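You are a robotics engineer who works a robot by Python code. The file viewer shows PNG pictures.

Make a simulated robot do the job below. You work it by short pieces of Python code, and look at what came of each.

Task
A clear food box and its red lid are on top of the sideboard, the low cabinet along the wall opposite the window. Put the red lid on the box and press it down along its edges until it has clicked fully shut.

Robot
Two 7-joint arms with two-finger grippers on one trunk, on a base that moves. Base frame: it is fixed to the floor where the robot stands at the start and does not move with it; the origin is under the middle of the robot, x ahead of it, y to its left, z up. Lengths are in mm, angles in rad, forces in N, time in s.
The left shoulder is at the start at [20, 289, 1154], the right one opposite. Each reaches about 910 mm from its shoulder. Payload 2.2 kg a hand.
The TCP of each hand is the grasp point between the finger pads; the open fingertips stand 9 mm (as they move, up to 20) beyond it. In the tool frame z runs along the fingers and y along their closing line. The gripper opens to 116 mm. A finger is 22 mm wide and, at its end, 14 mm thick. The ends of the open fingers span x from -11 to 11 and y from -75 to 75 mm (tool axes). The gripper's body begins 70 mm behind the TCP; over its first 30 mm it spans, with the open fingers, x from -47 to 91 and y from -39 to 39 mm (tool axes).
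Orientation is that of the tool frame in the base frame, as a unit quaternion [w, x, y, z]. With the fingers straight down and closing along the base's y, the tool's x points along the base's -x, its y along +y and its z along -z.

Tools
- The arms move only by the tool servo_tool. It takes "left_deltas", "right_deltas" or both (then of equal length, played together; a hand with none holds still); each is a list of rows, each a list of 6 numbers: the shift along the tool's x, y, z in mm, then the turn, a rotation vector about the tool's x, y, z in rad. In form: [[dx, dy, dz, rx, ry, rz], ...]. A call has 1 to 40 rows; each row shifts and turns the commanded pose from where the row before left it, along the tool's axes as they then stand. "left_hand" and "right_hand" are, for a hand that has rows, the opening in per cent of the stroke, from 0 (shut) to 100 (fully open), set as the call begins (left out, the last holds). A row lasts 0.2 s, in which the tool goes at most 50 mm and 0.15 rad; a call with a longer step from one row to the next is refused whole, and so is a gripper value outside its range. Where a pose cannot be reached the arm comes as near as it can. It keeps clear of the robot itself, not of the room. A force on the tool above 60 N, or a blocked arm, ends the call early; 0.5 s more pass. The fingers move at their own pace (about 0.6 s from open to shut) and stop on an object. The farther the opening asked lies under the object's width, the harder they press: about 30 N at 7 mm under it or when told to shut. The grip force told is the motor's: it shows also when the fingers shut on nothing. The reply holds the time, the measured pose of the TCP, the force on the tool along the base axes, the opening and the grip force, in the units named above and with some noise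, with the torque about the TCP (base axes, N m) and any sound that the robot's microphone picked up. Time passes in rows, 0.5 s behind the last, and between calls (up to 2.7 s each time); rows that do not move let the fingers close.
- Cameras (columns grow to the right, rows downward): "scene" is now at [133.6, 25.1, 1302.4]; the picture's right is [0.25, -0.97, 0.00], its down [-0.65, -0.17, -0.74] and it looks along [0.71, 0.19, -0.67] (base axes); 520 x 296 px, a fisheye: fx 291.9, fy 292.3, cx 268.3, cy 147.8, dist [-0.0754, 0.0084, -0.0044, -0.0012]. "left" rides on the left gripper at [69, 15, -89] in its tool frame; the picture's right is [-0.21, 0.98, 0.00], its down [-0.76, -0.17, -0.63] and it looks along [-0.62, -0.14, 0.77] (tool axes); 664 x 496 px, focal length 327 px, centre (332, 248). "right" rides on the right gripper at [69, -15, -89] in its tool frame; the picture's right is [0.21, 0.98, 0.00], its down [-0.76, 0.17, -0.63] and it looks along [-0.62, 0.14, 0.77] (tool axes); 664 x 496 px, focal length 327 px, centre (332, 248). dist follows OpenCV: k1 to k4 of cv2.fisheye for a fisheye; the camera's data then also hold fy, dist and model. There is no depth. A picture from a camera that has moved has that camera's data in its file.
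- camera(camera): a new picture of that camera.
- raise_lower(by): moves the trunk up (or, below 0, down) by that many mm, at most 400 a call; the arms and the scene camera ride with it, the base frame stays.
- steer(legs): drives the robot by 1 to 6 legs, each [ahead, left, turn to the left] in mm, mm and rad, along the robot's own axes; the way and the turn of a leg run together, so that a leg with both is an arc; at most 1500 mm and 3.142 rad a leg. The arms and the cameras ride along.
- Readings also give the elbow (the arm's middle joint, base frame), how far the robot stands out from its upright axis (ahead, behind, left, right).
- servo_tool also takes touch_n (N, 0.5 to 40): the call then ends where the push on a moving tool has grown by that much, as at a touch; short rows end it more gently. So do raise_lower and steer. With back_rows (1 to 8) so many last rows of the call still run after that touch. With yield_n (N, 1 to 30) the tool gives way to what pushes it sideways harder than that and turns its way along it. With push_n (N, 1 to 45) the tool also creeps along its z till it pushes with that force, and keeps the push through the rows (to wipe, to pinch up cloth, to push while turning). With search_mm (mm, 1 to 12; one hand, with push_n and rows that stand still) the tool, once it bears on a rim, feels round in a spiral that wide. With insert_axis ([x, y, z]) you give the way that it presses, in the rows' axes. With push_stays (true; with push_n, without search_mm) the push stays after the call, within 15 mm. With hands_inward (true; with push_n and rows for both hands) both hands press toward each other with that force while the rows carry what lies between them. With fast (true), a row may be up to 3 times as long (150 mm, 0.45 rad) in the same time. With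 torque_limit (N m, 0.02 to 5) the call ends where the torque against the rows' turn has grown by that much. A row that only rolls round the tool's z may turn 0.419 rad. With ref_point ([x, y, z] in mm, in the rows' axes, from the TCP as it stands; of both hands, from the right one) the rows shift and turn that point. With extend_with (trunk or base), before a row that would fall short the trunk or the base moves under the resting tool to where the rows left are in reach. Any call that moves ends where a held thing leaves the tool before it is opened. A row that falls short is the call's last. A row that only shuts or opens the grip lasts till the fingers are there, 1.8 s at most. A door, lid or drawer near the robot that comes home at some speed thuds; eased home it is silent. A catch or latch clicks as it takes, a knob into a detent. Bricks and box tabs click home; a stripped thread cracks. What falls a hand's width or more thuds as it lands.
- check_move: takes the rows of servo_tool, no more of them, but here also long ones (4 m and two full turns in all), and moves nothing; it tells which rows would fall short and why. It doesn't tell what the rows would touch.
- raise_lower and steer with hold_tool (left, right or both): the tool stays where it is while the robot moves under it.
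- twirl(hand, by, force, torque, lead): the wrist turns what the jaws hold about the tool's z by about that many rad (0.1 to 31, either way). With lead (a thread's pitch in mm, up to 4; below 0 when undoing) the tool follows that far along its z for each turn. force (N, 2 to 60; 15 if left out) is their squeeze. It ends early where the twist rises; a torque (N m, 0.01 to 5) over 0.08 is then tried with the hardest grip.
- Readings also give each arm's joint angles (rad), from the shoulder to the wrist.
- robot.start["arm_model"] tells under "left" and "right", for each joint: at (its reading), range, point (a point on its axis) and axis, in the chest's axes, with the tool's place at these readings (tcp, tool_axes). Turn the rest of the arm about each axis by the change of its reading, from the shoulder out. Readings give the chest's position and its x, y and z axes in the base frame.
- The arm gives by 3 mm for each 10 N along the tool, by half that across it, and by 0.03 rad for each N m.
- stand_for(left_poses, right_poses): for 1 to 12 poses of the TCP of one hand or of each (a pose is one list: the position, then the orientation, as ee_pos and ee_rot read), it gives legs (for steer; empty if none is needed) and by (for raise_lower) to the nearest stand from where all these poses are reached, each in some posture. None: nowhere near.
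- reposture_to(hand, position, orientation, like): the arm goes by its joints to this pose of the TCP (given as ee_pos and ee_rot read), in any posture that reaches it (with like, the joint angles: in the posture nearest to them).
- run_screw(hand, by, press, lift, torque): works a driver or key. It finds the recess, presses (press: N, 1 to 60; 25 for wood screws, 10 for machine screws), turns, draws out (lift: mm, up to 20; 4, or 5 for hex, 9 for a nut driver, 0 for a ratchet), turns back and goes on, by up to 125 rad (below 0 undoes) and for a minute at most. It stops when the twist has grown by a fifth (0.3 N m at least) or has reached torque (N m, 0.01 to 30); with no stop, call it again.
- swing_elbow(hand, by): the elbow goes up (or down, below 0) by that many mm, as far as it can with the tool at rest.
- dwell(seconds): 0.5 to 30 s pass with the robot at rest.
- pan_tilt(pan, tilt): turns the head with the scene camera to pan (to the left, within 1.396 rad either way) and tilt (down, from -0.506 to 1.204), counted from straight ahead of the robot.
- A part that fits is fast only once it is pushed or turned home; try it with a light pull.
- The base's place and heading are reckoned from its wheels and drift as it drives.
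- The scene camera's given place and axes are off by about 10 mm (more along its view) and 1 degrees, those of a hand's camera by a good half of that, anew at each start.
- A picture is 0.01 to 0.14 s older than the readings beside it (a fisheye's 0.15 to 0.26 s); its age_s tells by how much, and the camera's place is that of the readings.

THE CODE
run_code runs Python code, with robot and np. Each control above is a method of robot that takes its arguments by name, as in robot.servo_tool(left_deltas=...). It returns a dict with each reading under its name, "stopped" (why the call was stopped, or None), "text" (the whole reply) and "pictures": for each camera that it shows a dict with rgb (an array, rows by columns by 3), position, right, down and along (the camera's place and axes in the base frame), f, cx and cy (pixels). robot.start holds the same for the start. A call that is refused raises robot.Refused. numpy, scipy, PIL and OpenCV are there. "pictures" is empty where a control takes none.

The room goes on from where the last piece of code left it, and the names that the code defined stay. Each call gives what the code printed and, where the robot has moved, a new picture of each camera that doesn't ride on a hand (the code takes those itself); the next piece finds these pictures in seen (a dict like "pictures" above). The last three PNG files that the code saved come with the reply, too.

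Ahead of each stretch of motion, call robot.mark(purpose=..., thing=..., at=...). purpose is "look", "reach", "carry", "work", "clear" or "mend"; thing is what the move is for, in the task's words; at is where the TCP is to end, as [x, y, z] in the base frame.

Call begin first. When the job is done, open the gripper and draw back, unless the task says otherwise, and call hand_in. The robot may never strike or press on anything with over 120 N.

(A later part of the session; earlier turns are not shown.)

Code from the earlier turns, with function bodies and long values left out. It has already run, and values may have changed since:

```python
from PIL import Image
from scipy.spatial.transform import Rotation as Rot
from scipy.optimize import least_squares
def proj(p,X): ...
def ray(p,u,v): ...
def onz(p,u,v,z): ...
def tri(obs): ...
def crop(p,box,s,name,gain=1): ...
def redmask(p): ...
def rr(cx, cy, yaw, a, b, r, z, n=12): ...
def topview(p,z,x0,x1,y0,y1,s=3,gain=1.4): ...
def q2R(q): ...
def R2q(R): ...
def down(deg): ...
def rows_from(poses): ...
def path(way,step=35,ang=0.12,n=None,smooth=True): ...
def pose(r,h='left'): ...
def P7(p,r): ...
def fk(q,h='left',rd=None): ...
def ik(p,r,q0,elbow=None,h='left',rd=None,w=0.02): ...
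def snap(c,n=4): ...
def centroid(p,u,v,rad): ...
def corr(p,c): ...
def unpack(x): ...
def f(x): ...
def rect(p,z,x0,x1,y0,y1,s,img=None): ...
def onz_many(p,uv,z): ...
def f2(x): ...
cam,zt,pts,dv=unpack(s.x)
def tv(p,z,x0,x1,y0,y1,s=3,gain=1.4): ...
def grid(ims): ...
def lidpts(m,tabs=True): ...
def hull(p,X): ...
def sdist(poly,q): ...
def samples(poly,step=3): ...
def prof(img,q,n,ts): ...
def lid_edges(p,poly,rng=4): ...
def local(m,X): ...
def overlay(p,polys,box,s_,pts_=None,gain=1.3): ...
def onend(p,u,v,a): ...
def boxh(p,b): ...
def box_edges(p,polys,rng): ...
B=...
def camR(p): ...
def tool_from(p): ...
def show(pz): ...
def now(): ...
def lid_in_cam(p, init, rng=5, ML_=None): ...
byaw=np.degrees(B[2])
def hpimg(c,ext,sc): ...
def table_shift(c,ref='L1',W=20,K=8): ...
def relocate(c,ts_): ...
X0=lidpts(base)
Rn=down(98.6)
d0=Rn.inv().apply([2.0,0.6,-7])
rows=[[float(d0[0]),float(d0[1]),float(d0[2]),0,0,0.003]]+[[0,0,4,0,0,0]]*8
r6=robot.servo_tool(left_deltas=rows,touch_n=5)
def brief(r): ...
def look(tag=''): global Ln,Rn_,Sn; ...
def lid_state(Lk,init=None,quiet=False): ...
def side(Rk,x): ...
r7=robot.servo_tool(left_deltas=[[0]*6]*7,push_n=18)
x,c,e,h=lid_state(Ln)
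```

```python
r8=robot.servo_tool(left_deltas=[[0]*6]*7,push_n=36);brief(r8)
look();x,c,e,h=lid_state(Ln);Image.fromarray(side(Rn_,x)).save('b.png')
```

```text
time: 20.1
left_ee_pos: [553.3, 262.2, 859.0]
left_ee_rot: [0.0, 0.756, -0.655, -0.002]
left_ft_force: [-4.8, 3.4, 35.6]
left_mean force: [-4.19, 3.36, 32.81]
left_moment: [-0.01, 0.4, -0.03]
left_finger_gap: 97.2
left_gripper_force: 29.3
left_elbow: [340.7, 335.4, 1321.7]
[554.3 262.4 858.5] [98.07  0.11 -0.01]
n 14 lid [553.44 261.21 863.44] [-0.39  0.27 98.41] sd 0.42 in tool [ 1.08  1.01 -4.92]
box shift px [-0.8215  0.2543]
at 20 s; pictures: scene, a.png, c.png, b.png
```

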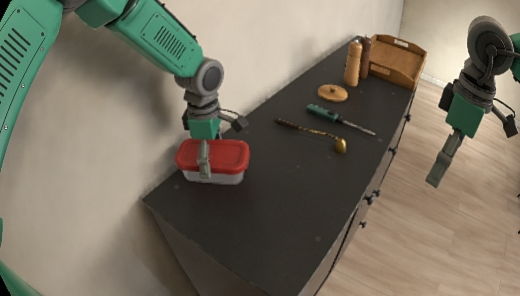

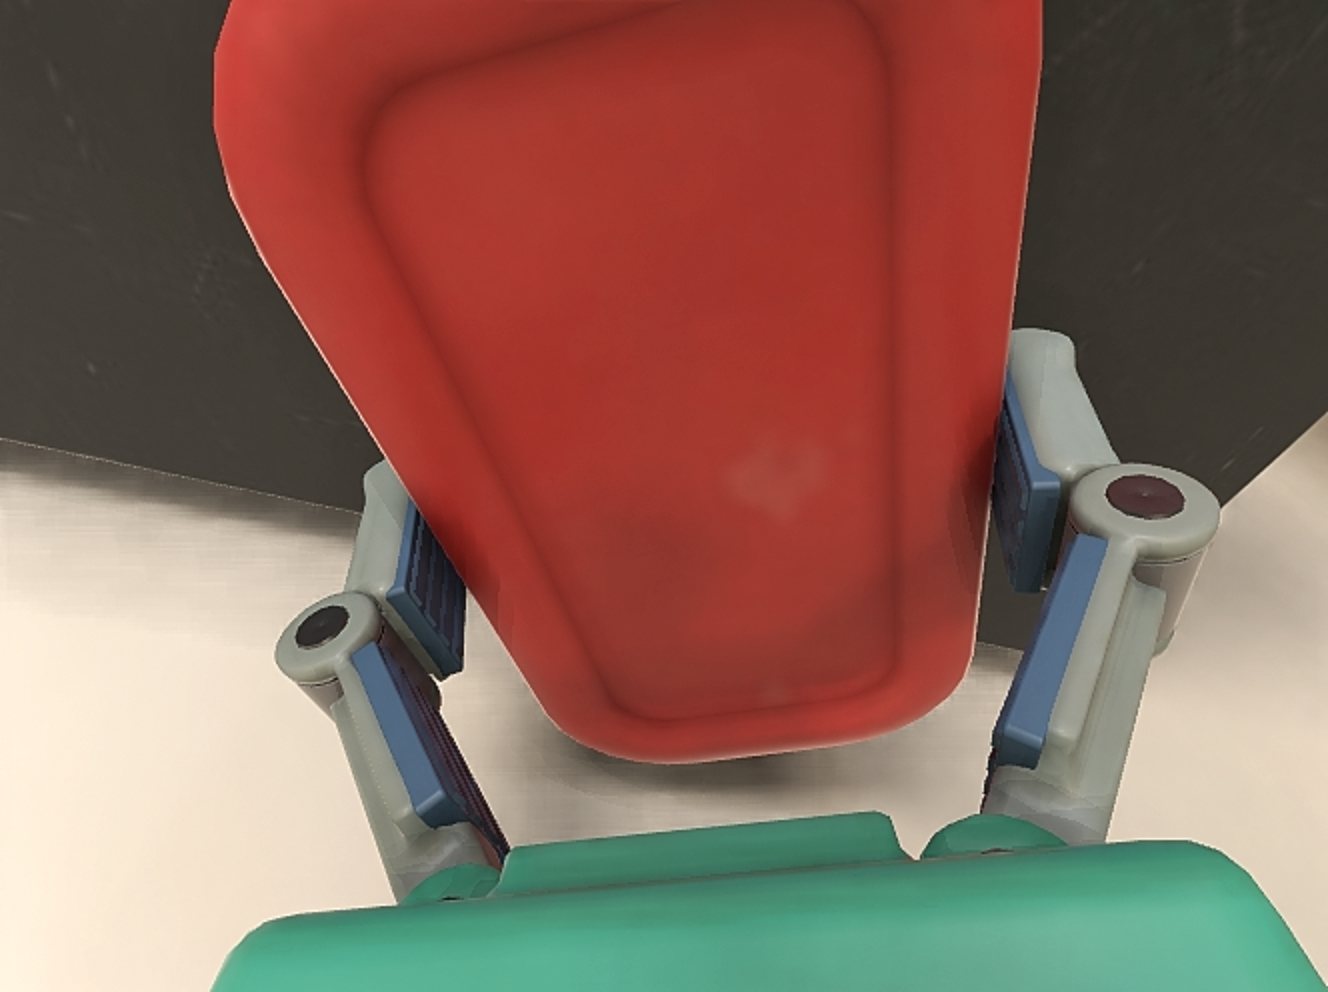

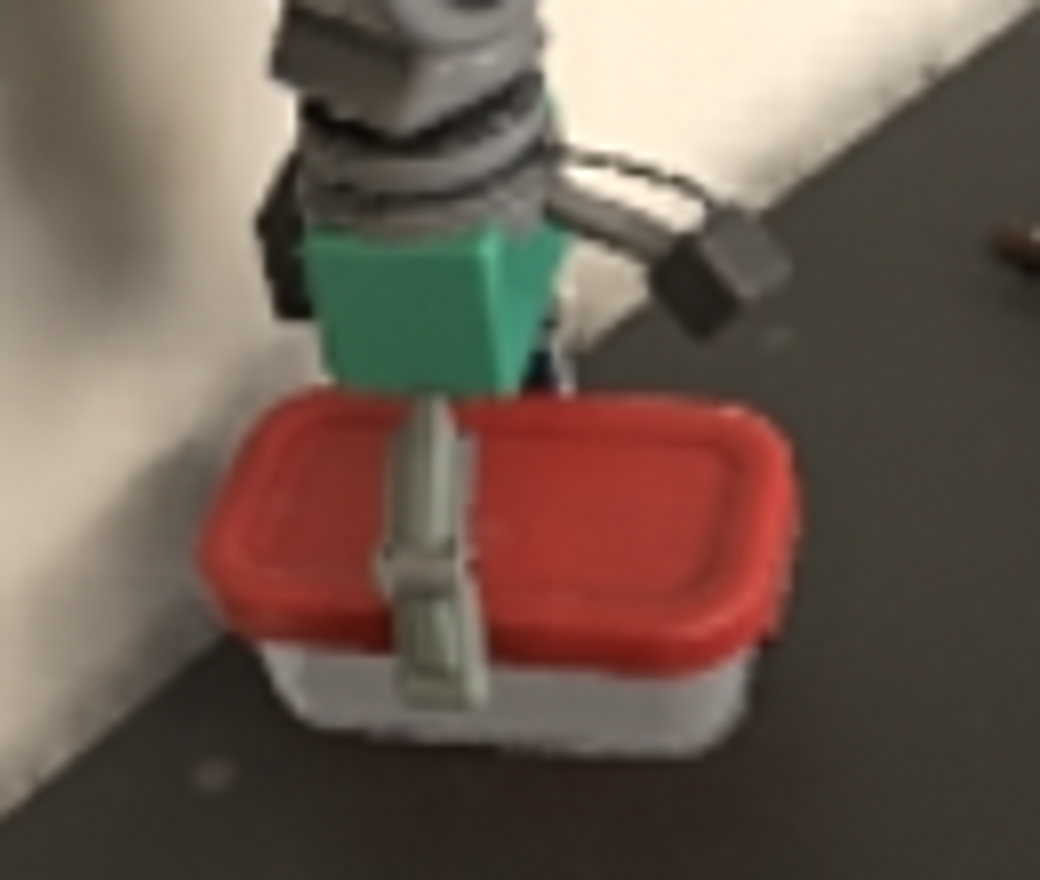

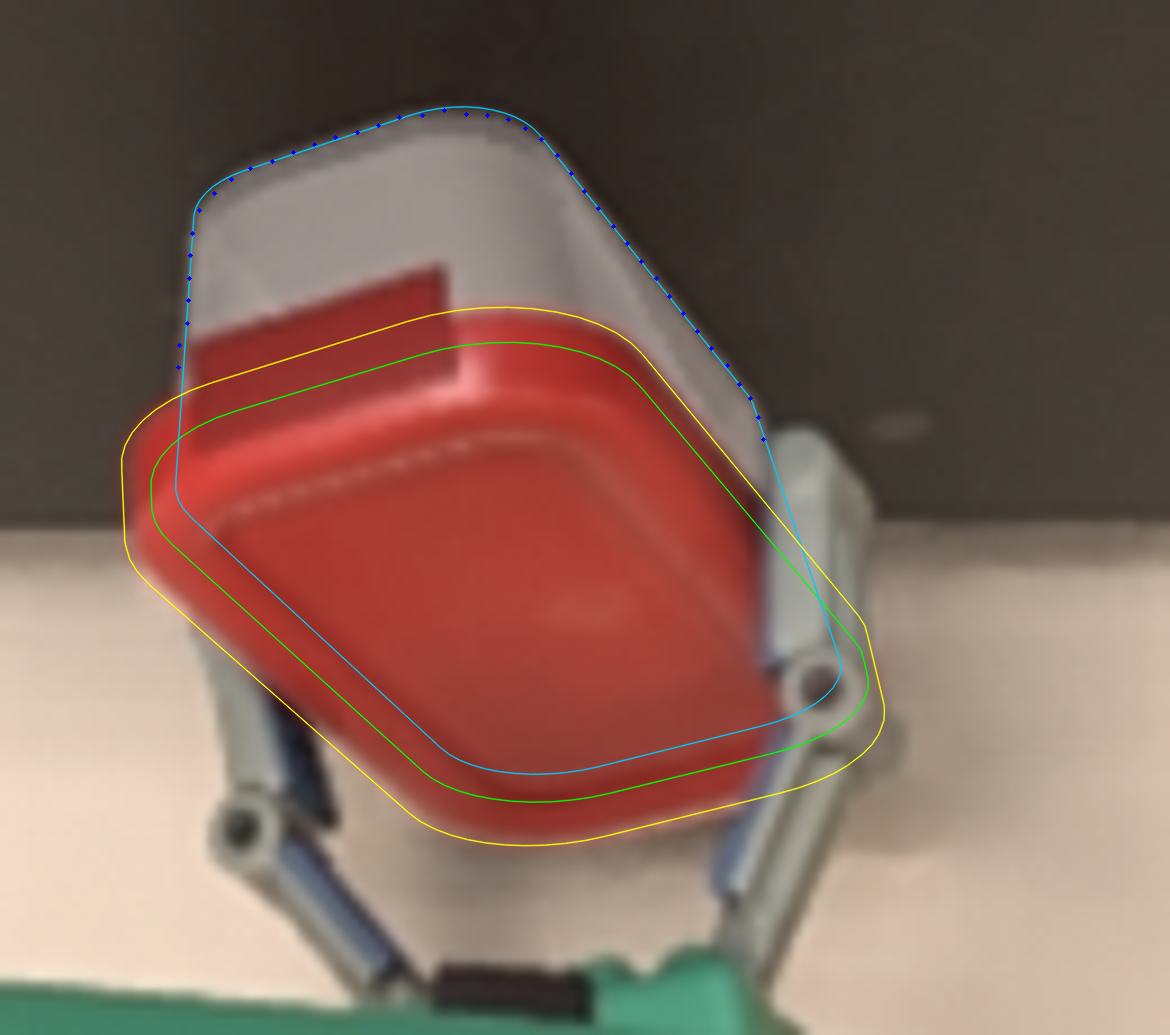

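```python
r9=robot.servo_tool(left_deltas=[[0,0,-5,0,0,0]]*3+[[0]*6]*3);brief(r9)
look();x,c,e,h=lid_state(Ln)
crr=corr(Rn_,cam['R']+dv['R2']);Image.fromarray(overlay(crr,list(boxh(crr,B)),(330,325,460,440),9,None,1.2)).save('b.png')
```

```text
time: 21.4
left_ee_pos: [553.9, 262.8, 859.1]
left_ee_rot: [0.001, 0.755, -0.656, -0.003]
left_ft_force: [0.8, 0.8, 5.5]
left_mean force: [0.57, 0.68, 5.49]
left_moment: [0.13, 0.19, -0.01]
left_finger_gap: 97.2
left_gripper_force: 29.4
left_elbow: [339.0, 330.5, 1324.7]
[554.9 261.9 857.8] [98.12  0.21  0.19]
n 14 lid [553.66 261.12 863.58] [-0.31  0.04 98.4 ] sd 0.43 in tool [ 0.63  1.33 -5.82]
at 21 s; pictures: scene, a.png, c.png, b.png
```

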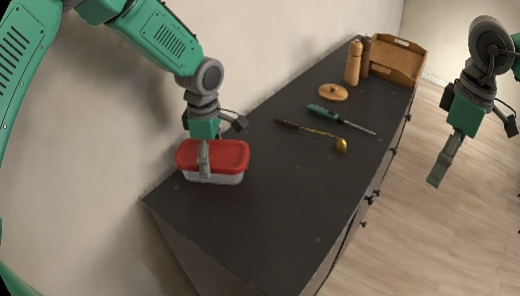

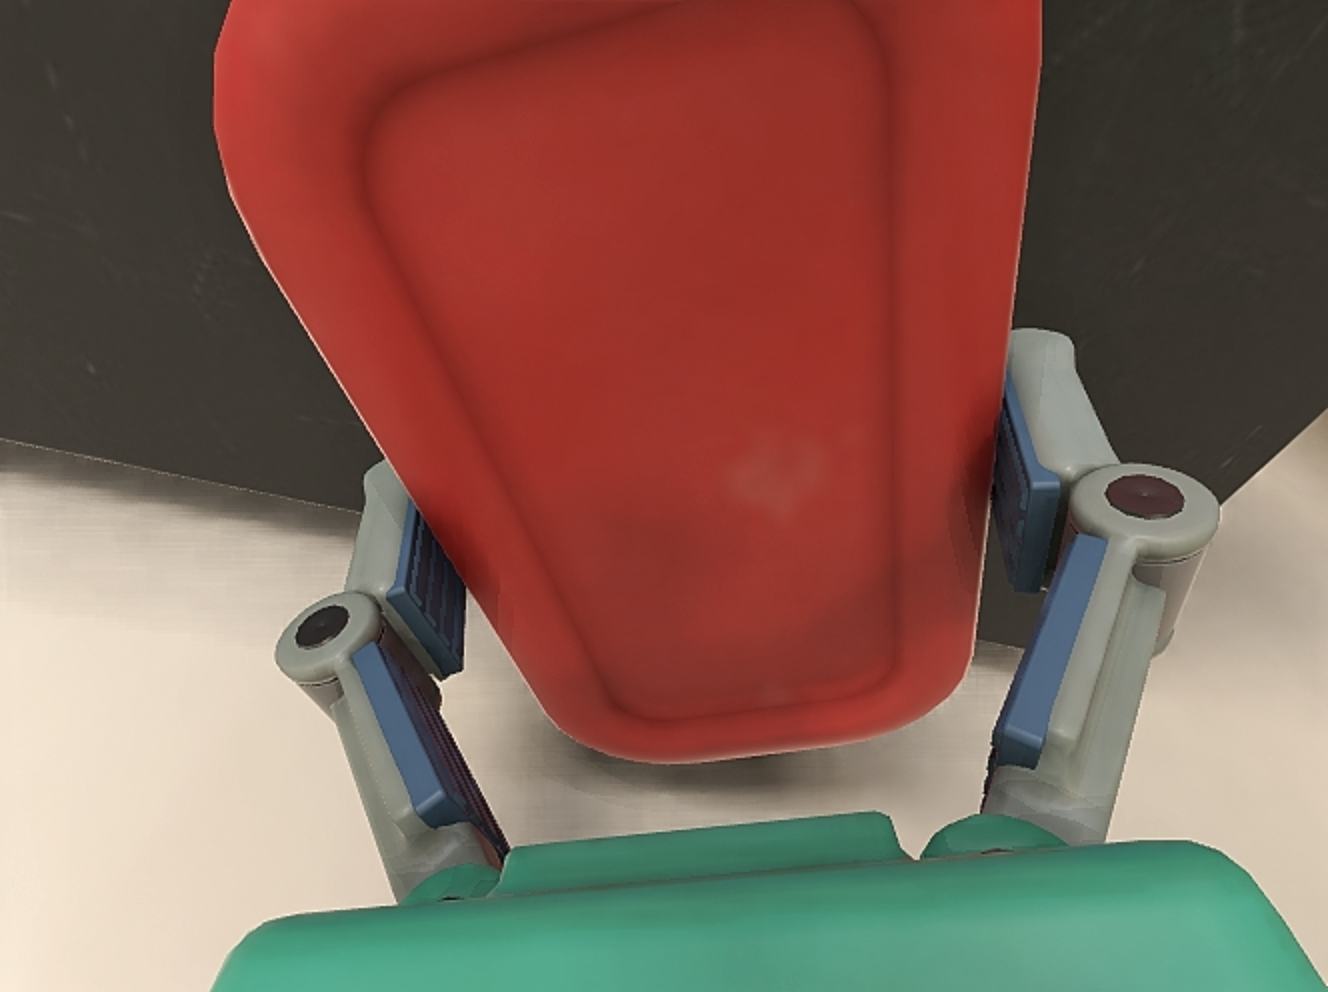

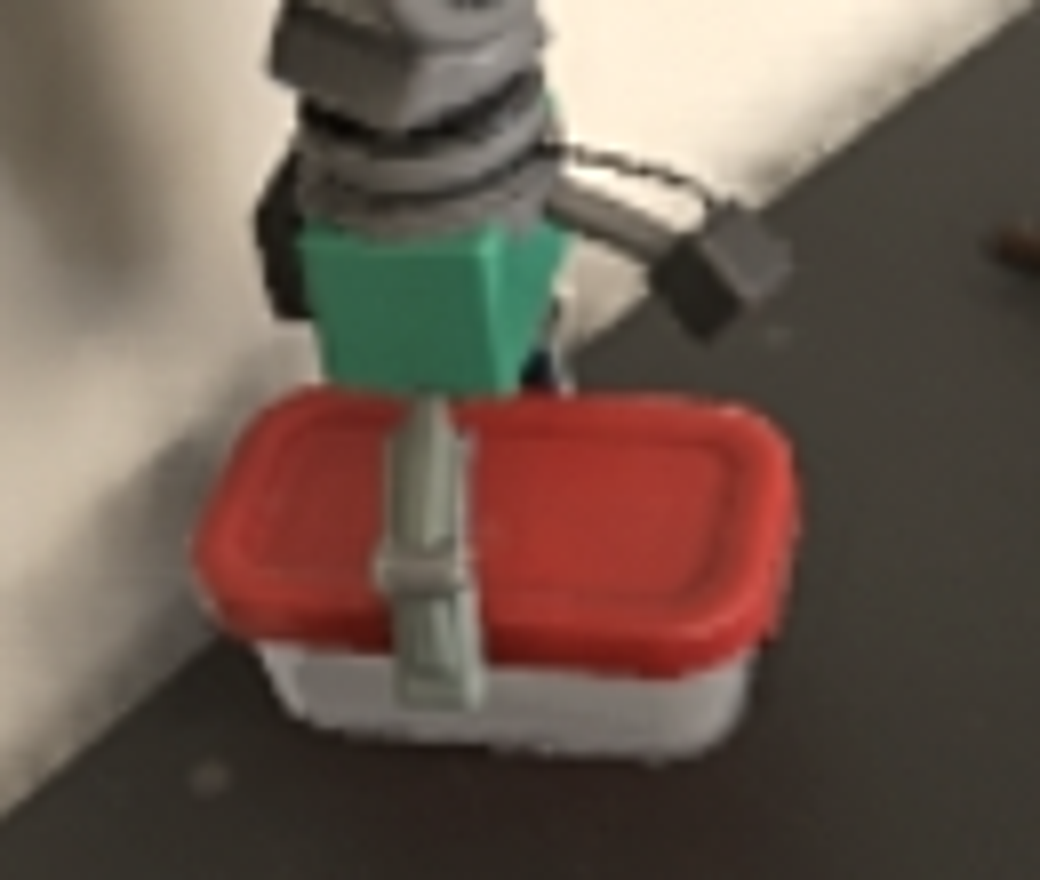

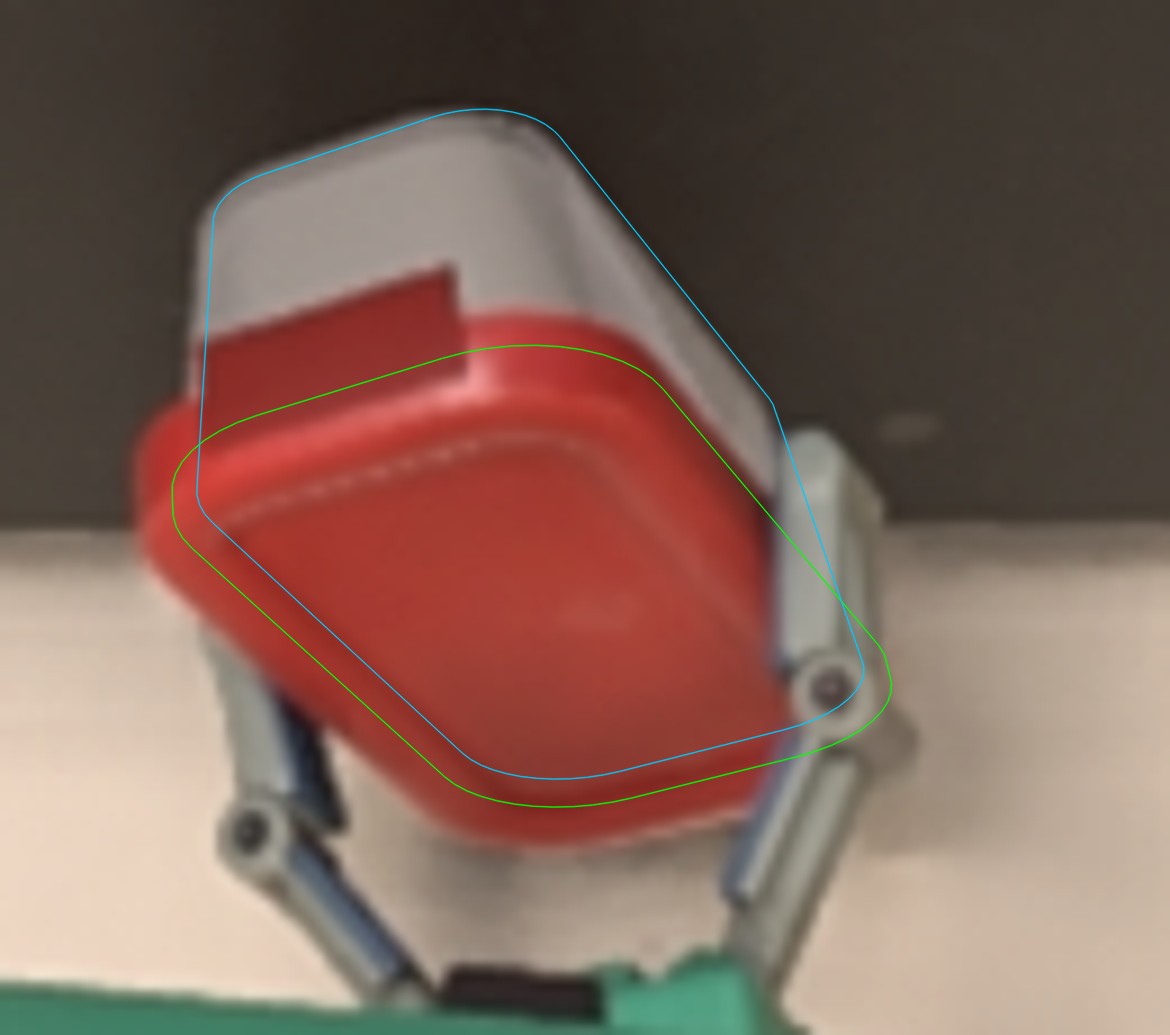

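```python
r10=robot.servo_tool(left_deltas=[[0,0,-5,0,0,0]]*2+[[0]*6]*3);brief(r10)
look();x,c,e,h=lid_state(Ln)
crr=corr(Rn_,cam['R']+dv['R2']);Image.fromarray(overlay(crr,list(boxh(crr,B)),(330,325,460,440),9,None,1.2)).save('b.png')
```

```text
time: 22.6
left_ee_pos: [553.4, 263.2, 866.9]
left_ee_rot: [0.0, 0.756, -0.655, -0.001]
left_ft_force: [0.3, 0.4, -1.1]
left_mean force: [-0.06, 0.04, -0.89]
left_moment: [-0.02, -0.01, 0.01]
left_finger_gap: 97.2
left_gripper_force: 29.6
left_elbow: [336.5, 335.8, 1329.5]
[553.9 262.4 865.3] [98.19  0.15 -0.01]
n 23 lid [553.14 261.48 871.36] [-0.34  0.24 98.46] sd 0.46 in tool [ 0.85  0.88 -6.05]
at 23 s; pictures: scene, a.png, c.png, b.png
```

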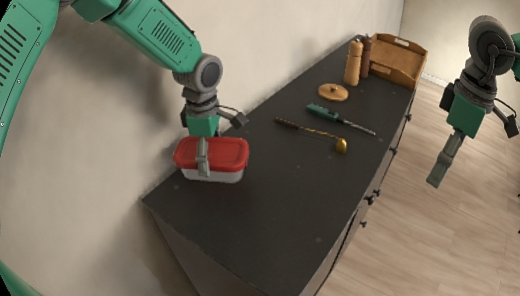

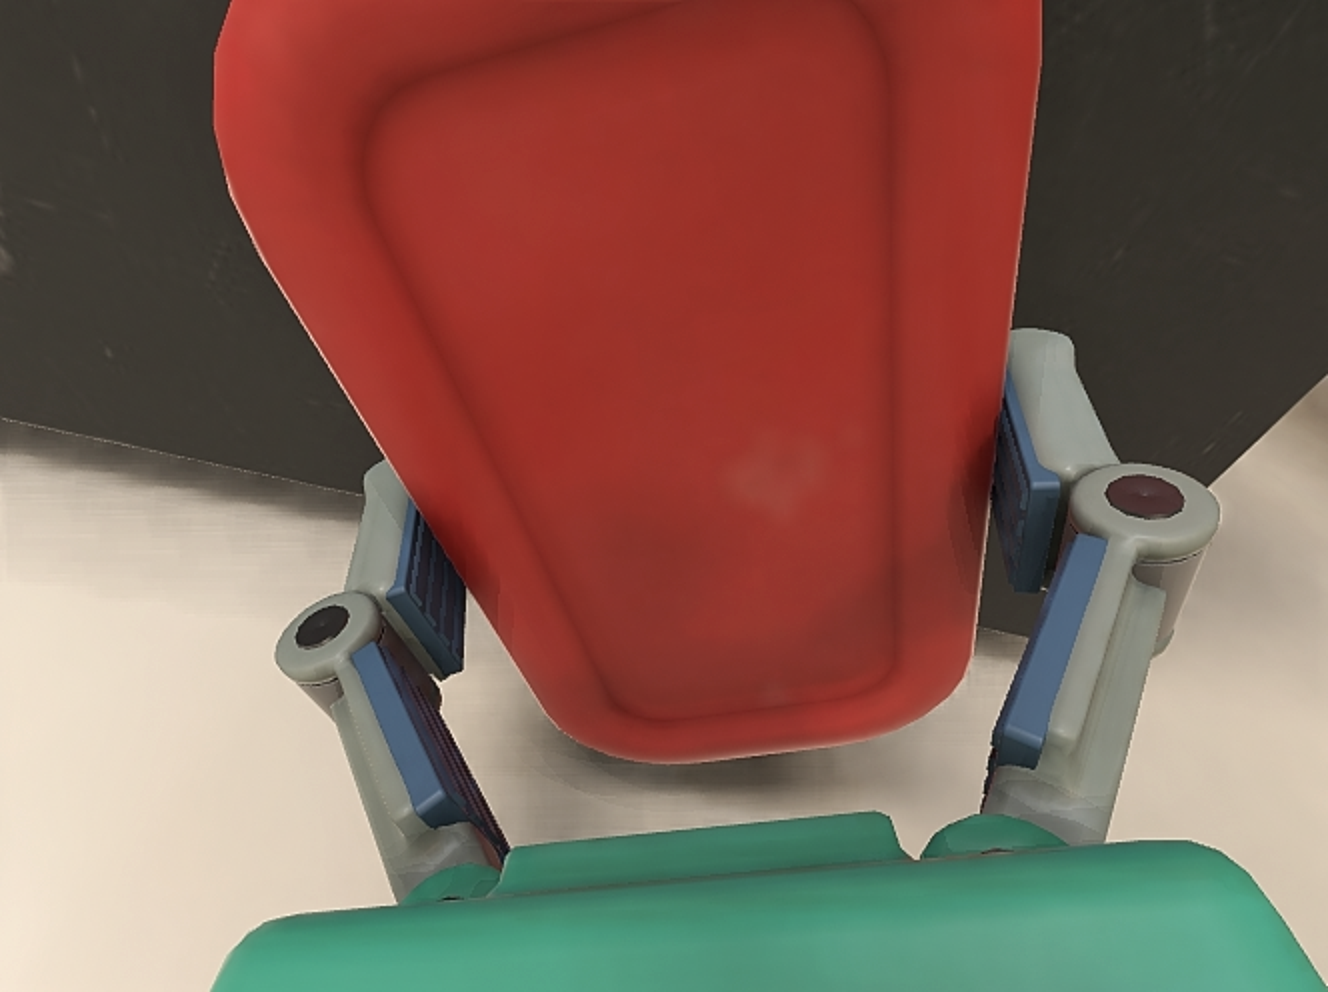

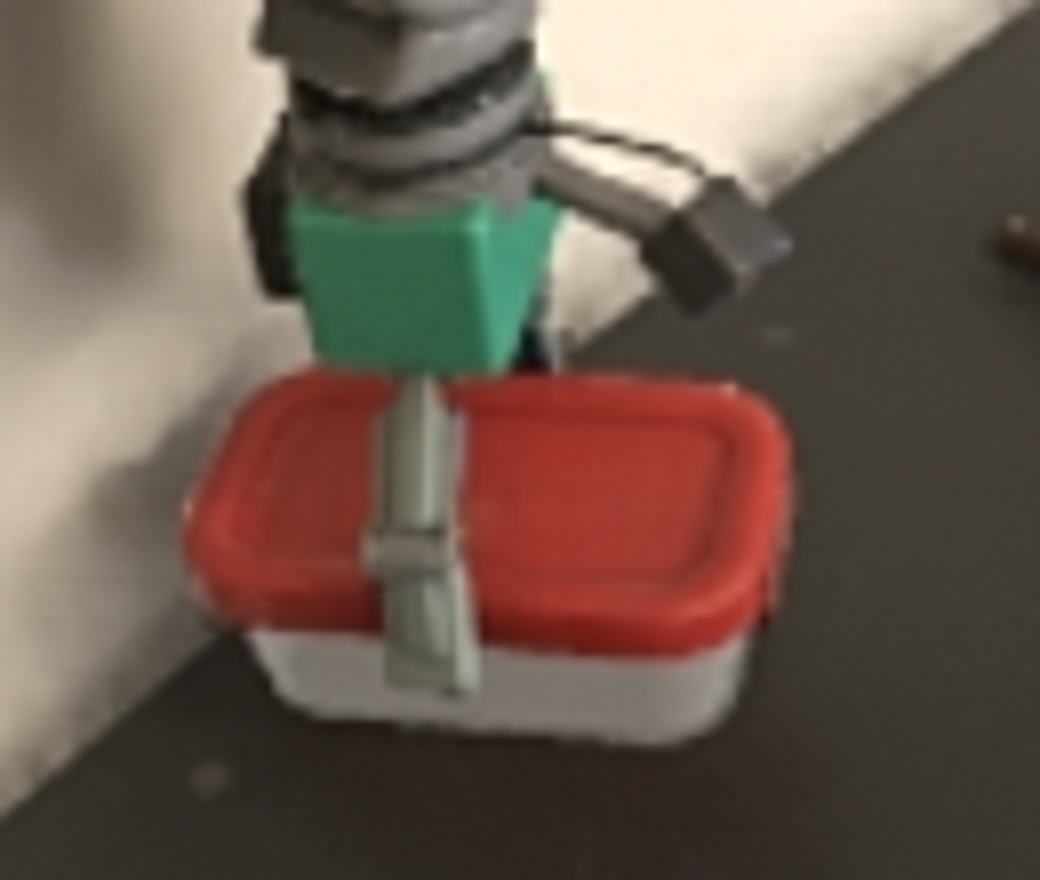

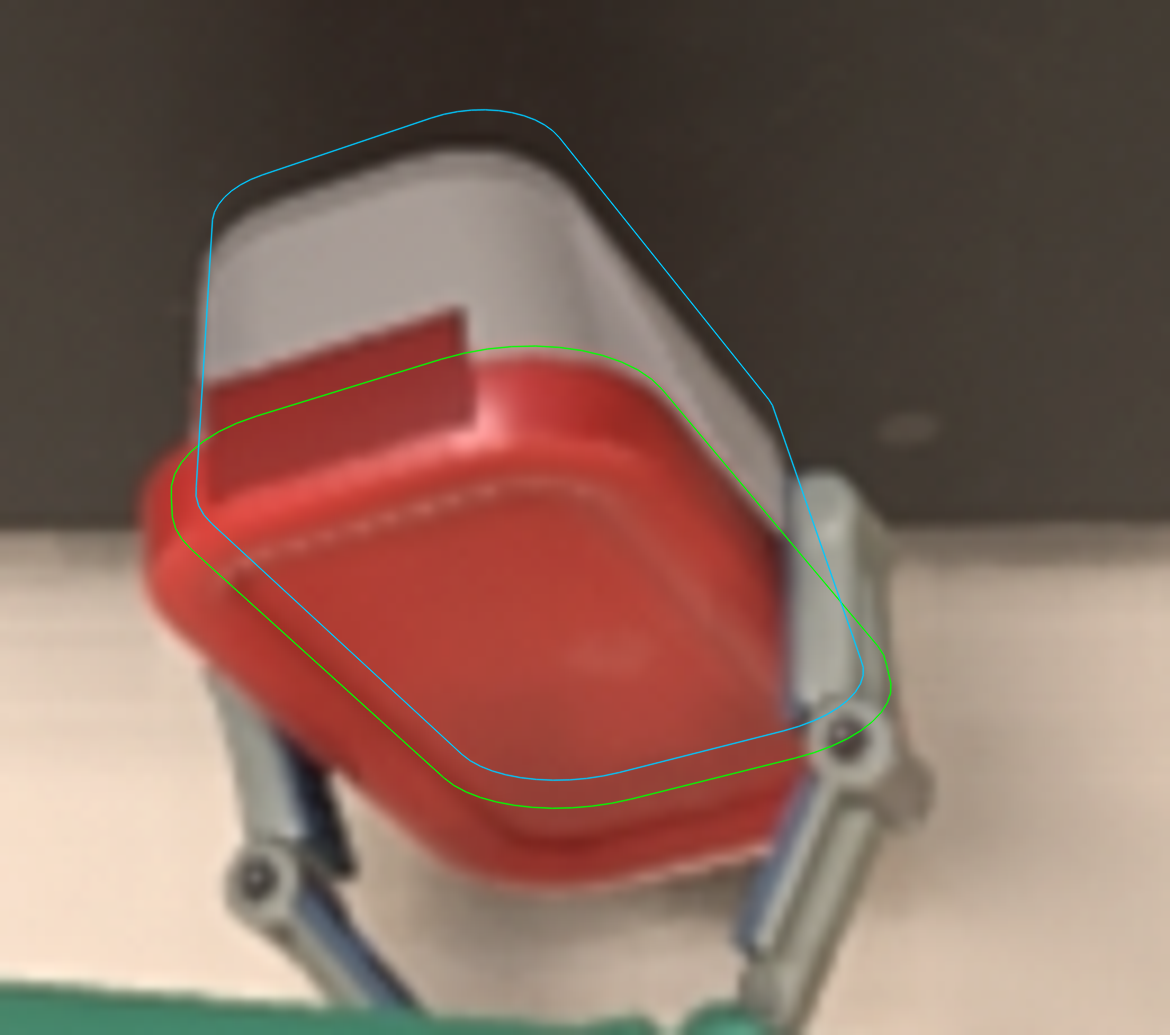

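```python
robot.mark(purpose='carry',thing='clear food box with its red lid',at=[553.4,263.0,859])
ra=robot.servo_tool(left_deltas=[[0,0,5,0,0,0],[0,0,3.3,0,0,0]]);brief(ra)
robot.mark(purpose='clear',thing='red lid',at=[553.4,263.0,894])
rb=robot.servo_tool(left_deltas=[[0]*6,[0]*6,[0,0,-6,0,0,0],[0,0,-15,0,0,0],[0,0,-14,0,0,0]],left_hand=100);brief(rb)
look();x,c,e,h=lid_state(Ln,[553.5,261.2,863.5,0,0,np.radians(98.4)])
```

```text
time: 23.3
left_ee_pos: [553.2, 261.9, 859.2]
left_ee_rot: [0.0, 0.756, -0.655, -0.001]
left_ft_force: [0.7, -0.1, 0.7]
left_moment: [0.06, 0.05, -0.01]
left_finger_gap: 97.2
left_gripper_force: 29.2
left_elbow: [341.2, 332.3, 1327.4]
time: 25.2
left_ee_pos: [553.7, 262.0, 892.9]
left_ee_rot: [0.0, 0.756, -0.655, -0.001]
left_ft_force: [-0.5, -1.2, -0.2]
left_moment: [0.03, 0.04, -0.02]
left_finger_gap: 113.9
left_gripper_force: 0.1
left_elbow: [324.5, 337.4, 1350.3]
[554.6 263.7 894.9] [98.16  0.16  0.01]
n 70 lid [553.12 261.56 863.67] [-0.1   0.16 98.49] sd 0.3 in tool [ 1.88  1.69 31.26]
at 25 s; pictures: scene, a.png, b.png, c.png
```

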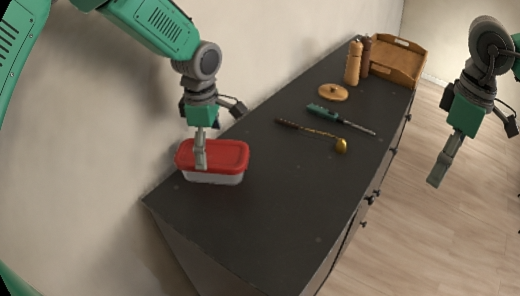

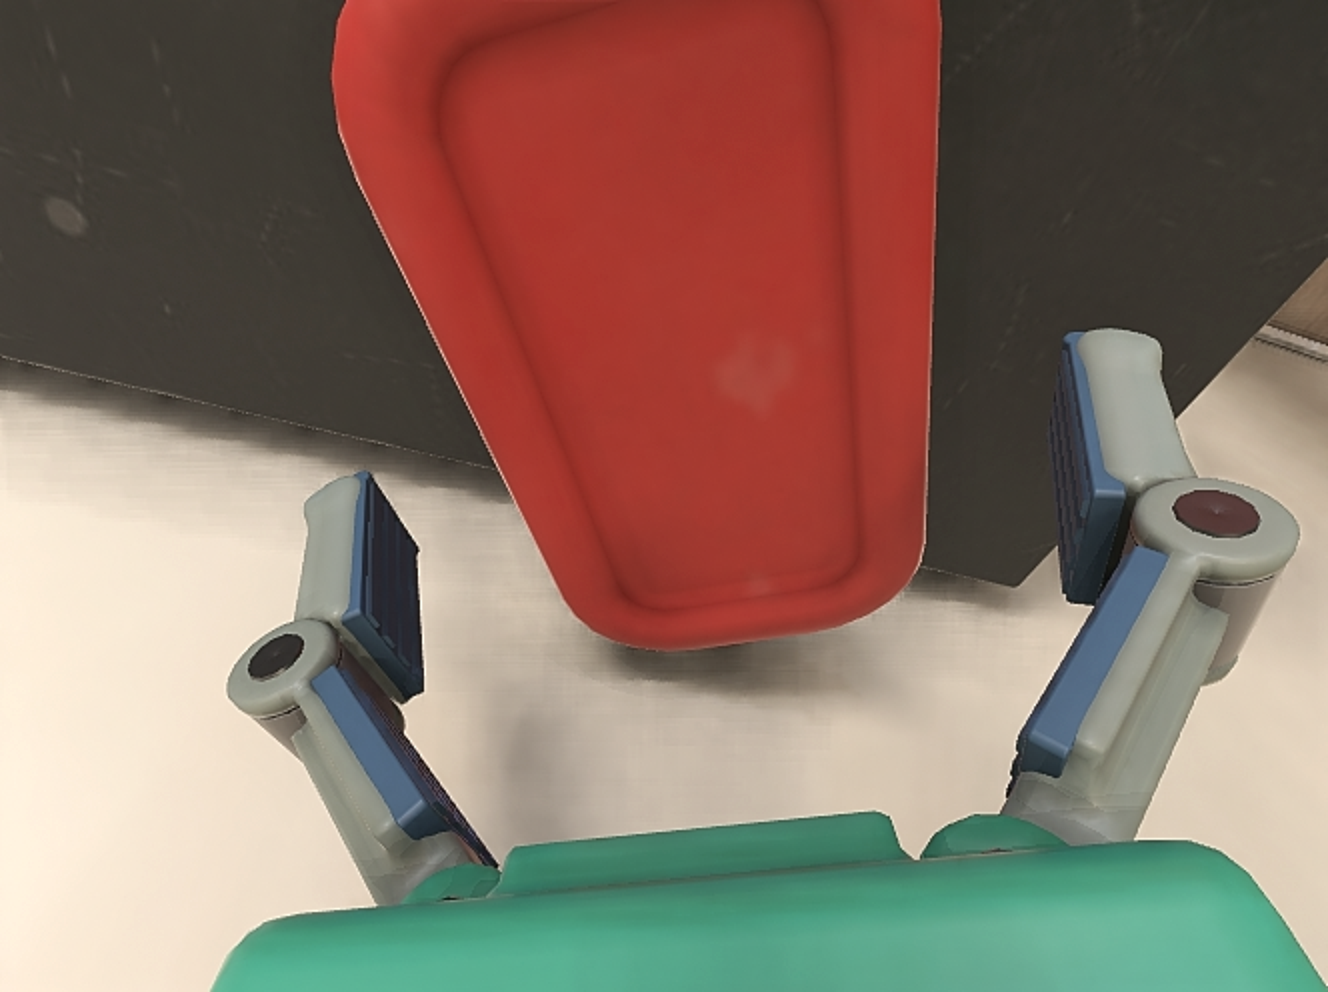

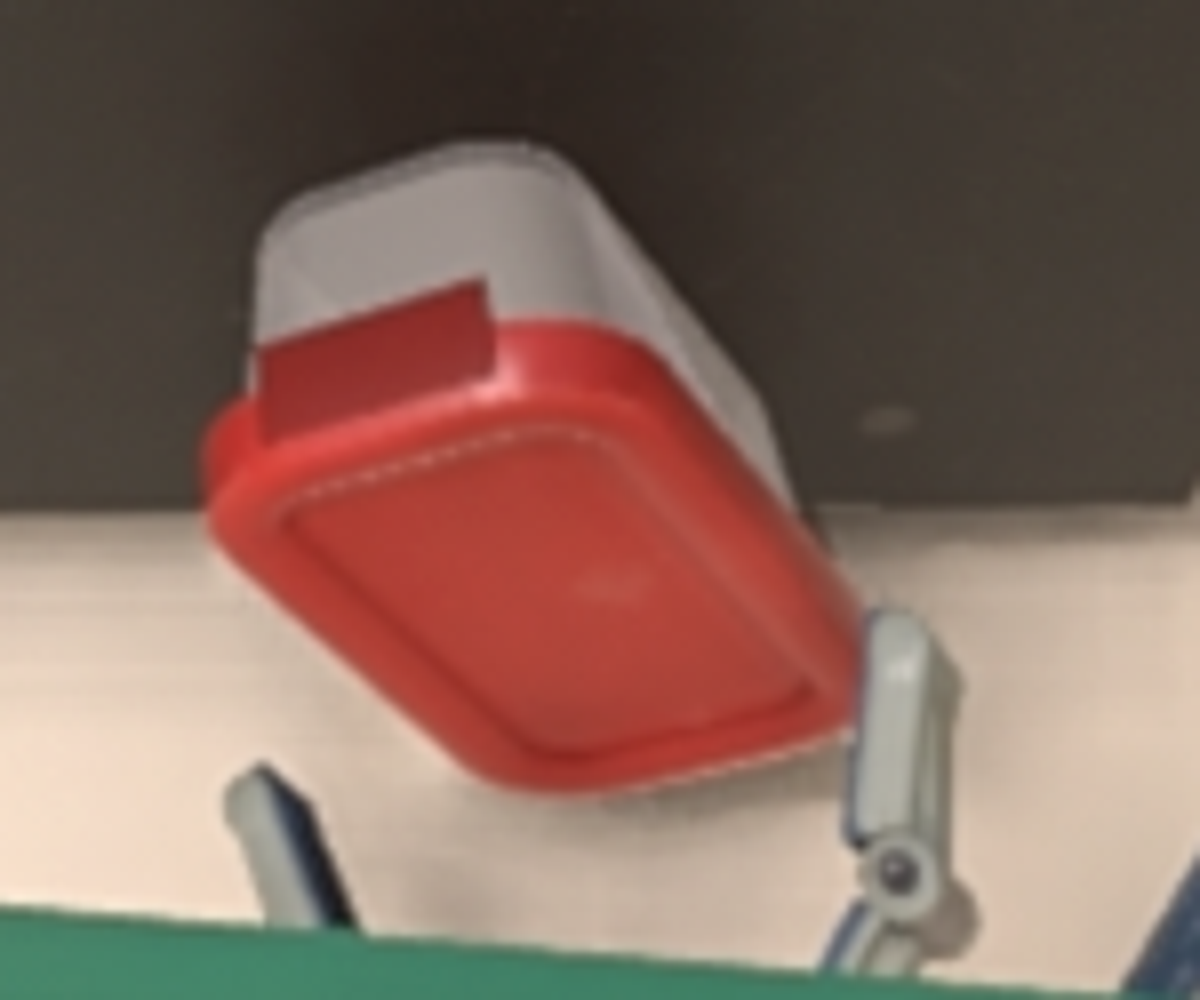

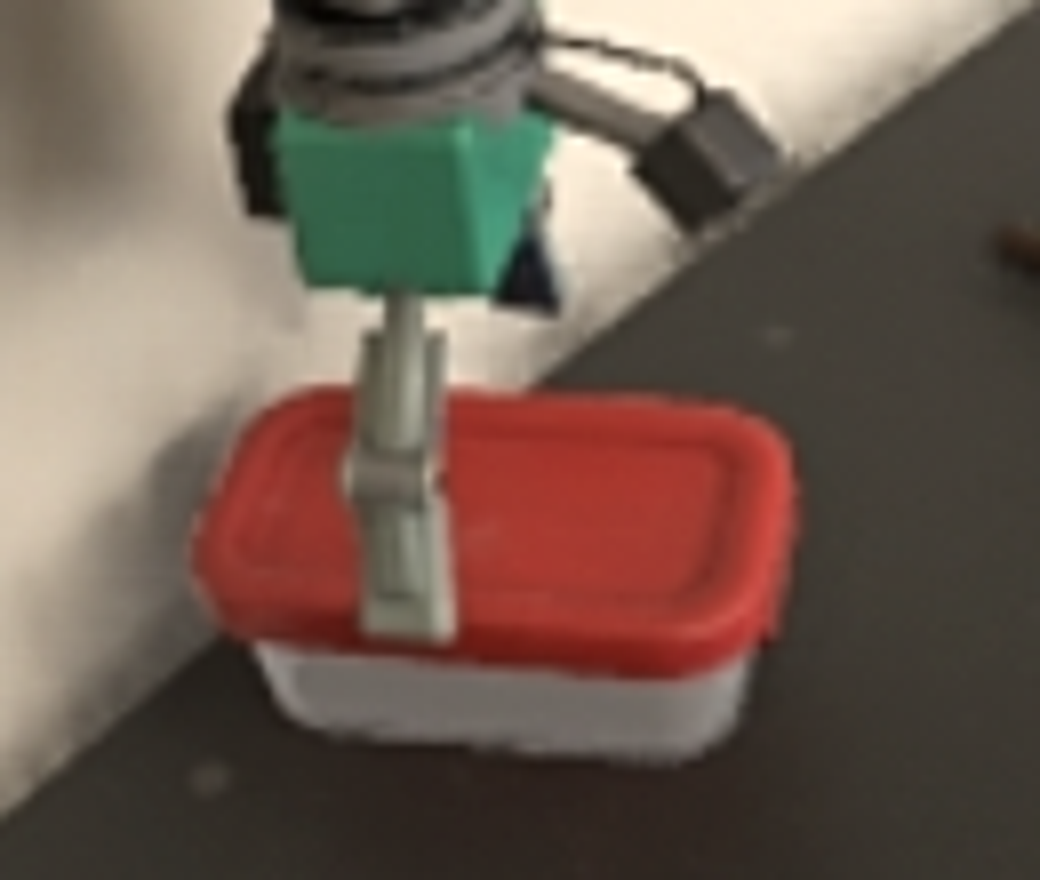

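```python
Lc=np.array([553.3,261.8,0]);ya=98.4;ax=np.array([np.cos(np.radians(ya)),np.sin(np.radians(ya)),0]);Rv=down(ya)
pn=Lc-65*ax+[0,0,887]
robot.mark(purpose='work',thing='red lid, near edge',at=[float(pn[0]),float(pn[1]),882])
rows=path([pose(rb),(Lc-45*ax+[0,0,894],Rv),(pn,Rv)],n=5)
rc=robot.servo_tool(left_deltas=rows,left_hand=48);brief(rc)
rd=robot.servo_tool(left_deltas=[[0]*6]*8,push_n=38);brief(rd)
look()
```

```text
time: 27.4
left_ee_pos: [564.2, 197.8, 889.0]
left_ee_rot: [0.001, 0.759, -0.651, 0.001]
left_ft_force: [0.6, -0.4, 0.0]
left_moment: [0.01, 0.0, 0.01]
left_finger_gap: 53.6
left_gripper_force: 0.0
left_elbow: [336.9, 290.0, 1334.4]
time: 29.2
left_ee_pos: [564.1, 197.4, 886.5]
left_ee_rot: [-0.001, 0.759, -0.651, -0.003]
left_ft_force: [-4.6, 2.0, 38.1]
left_mean force: [-3.51, 1.5, 28.47]
left_moment: [0.16, 0.51, 0.0]
left_finger_gap: 56.4
left_gripper_force: 8.3
left_elbow: [340.9, 289.2, 1328.5]
[564.5 196.8 885.3] [98.76  0.14  0.15]
at 29 s; pictures: scene, a.png, b.png, c.png
```

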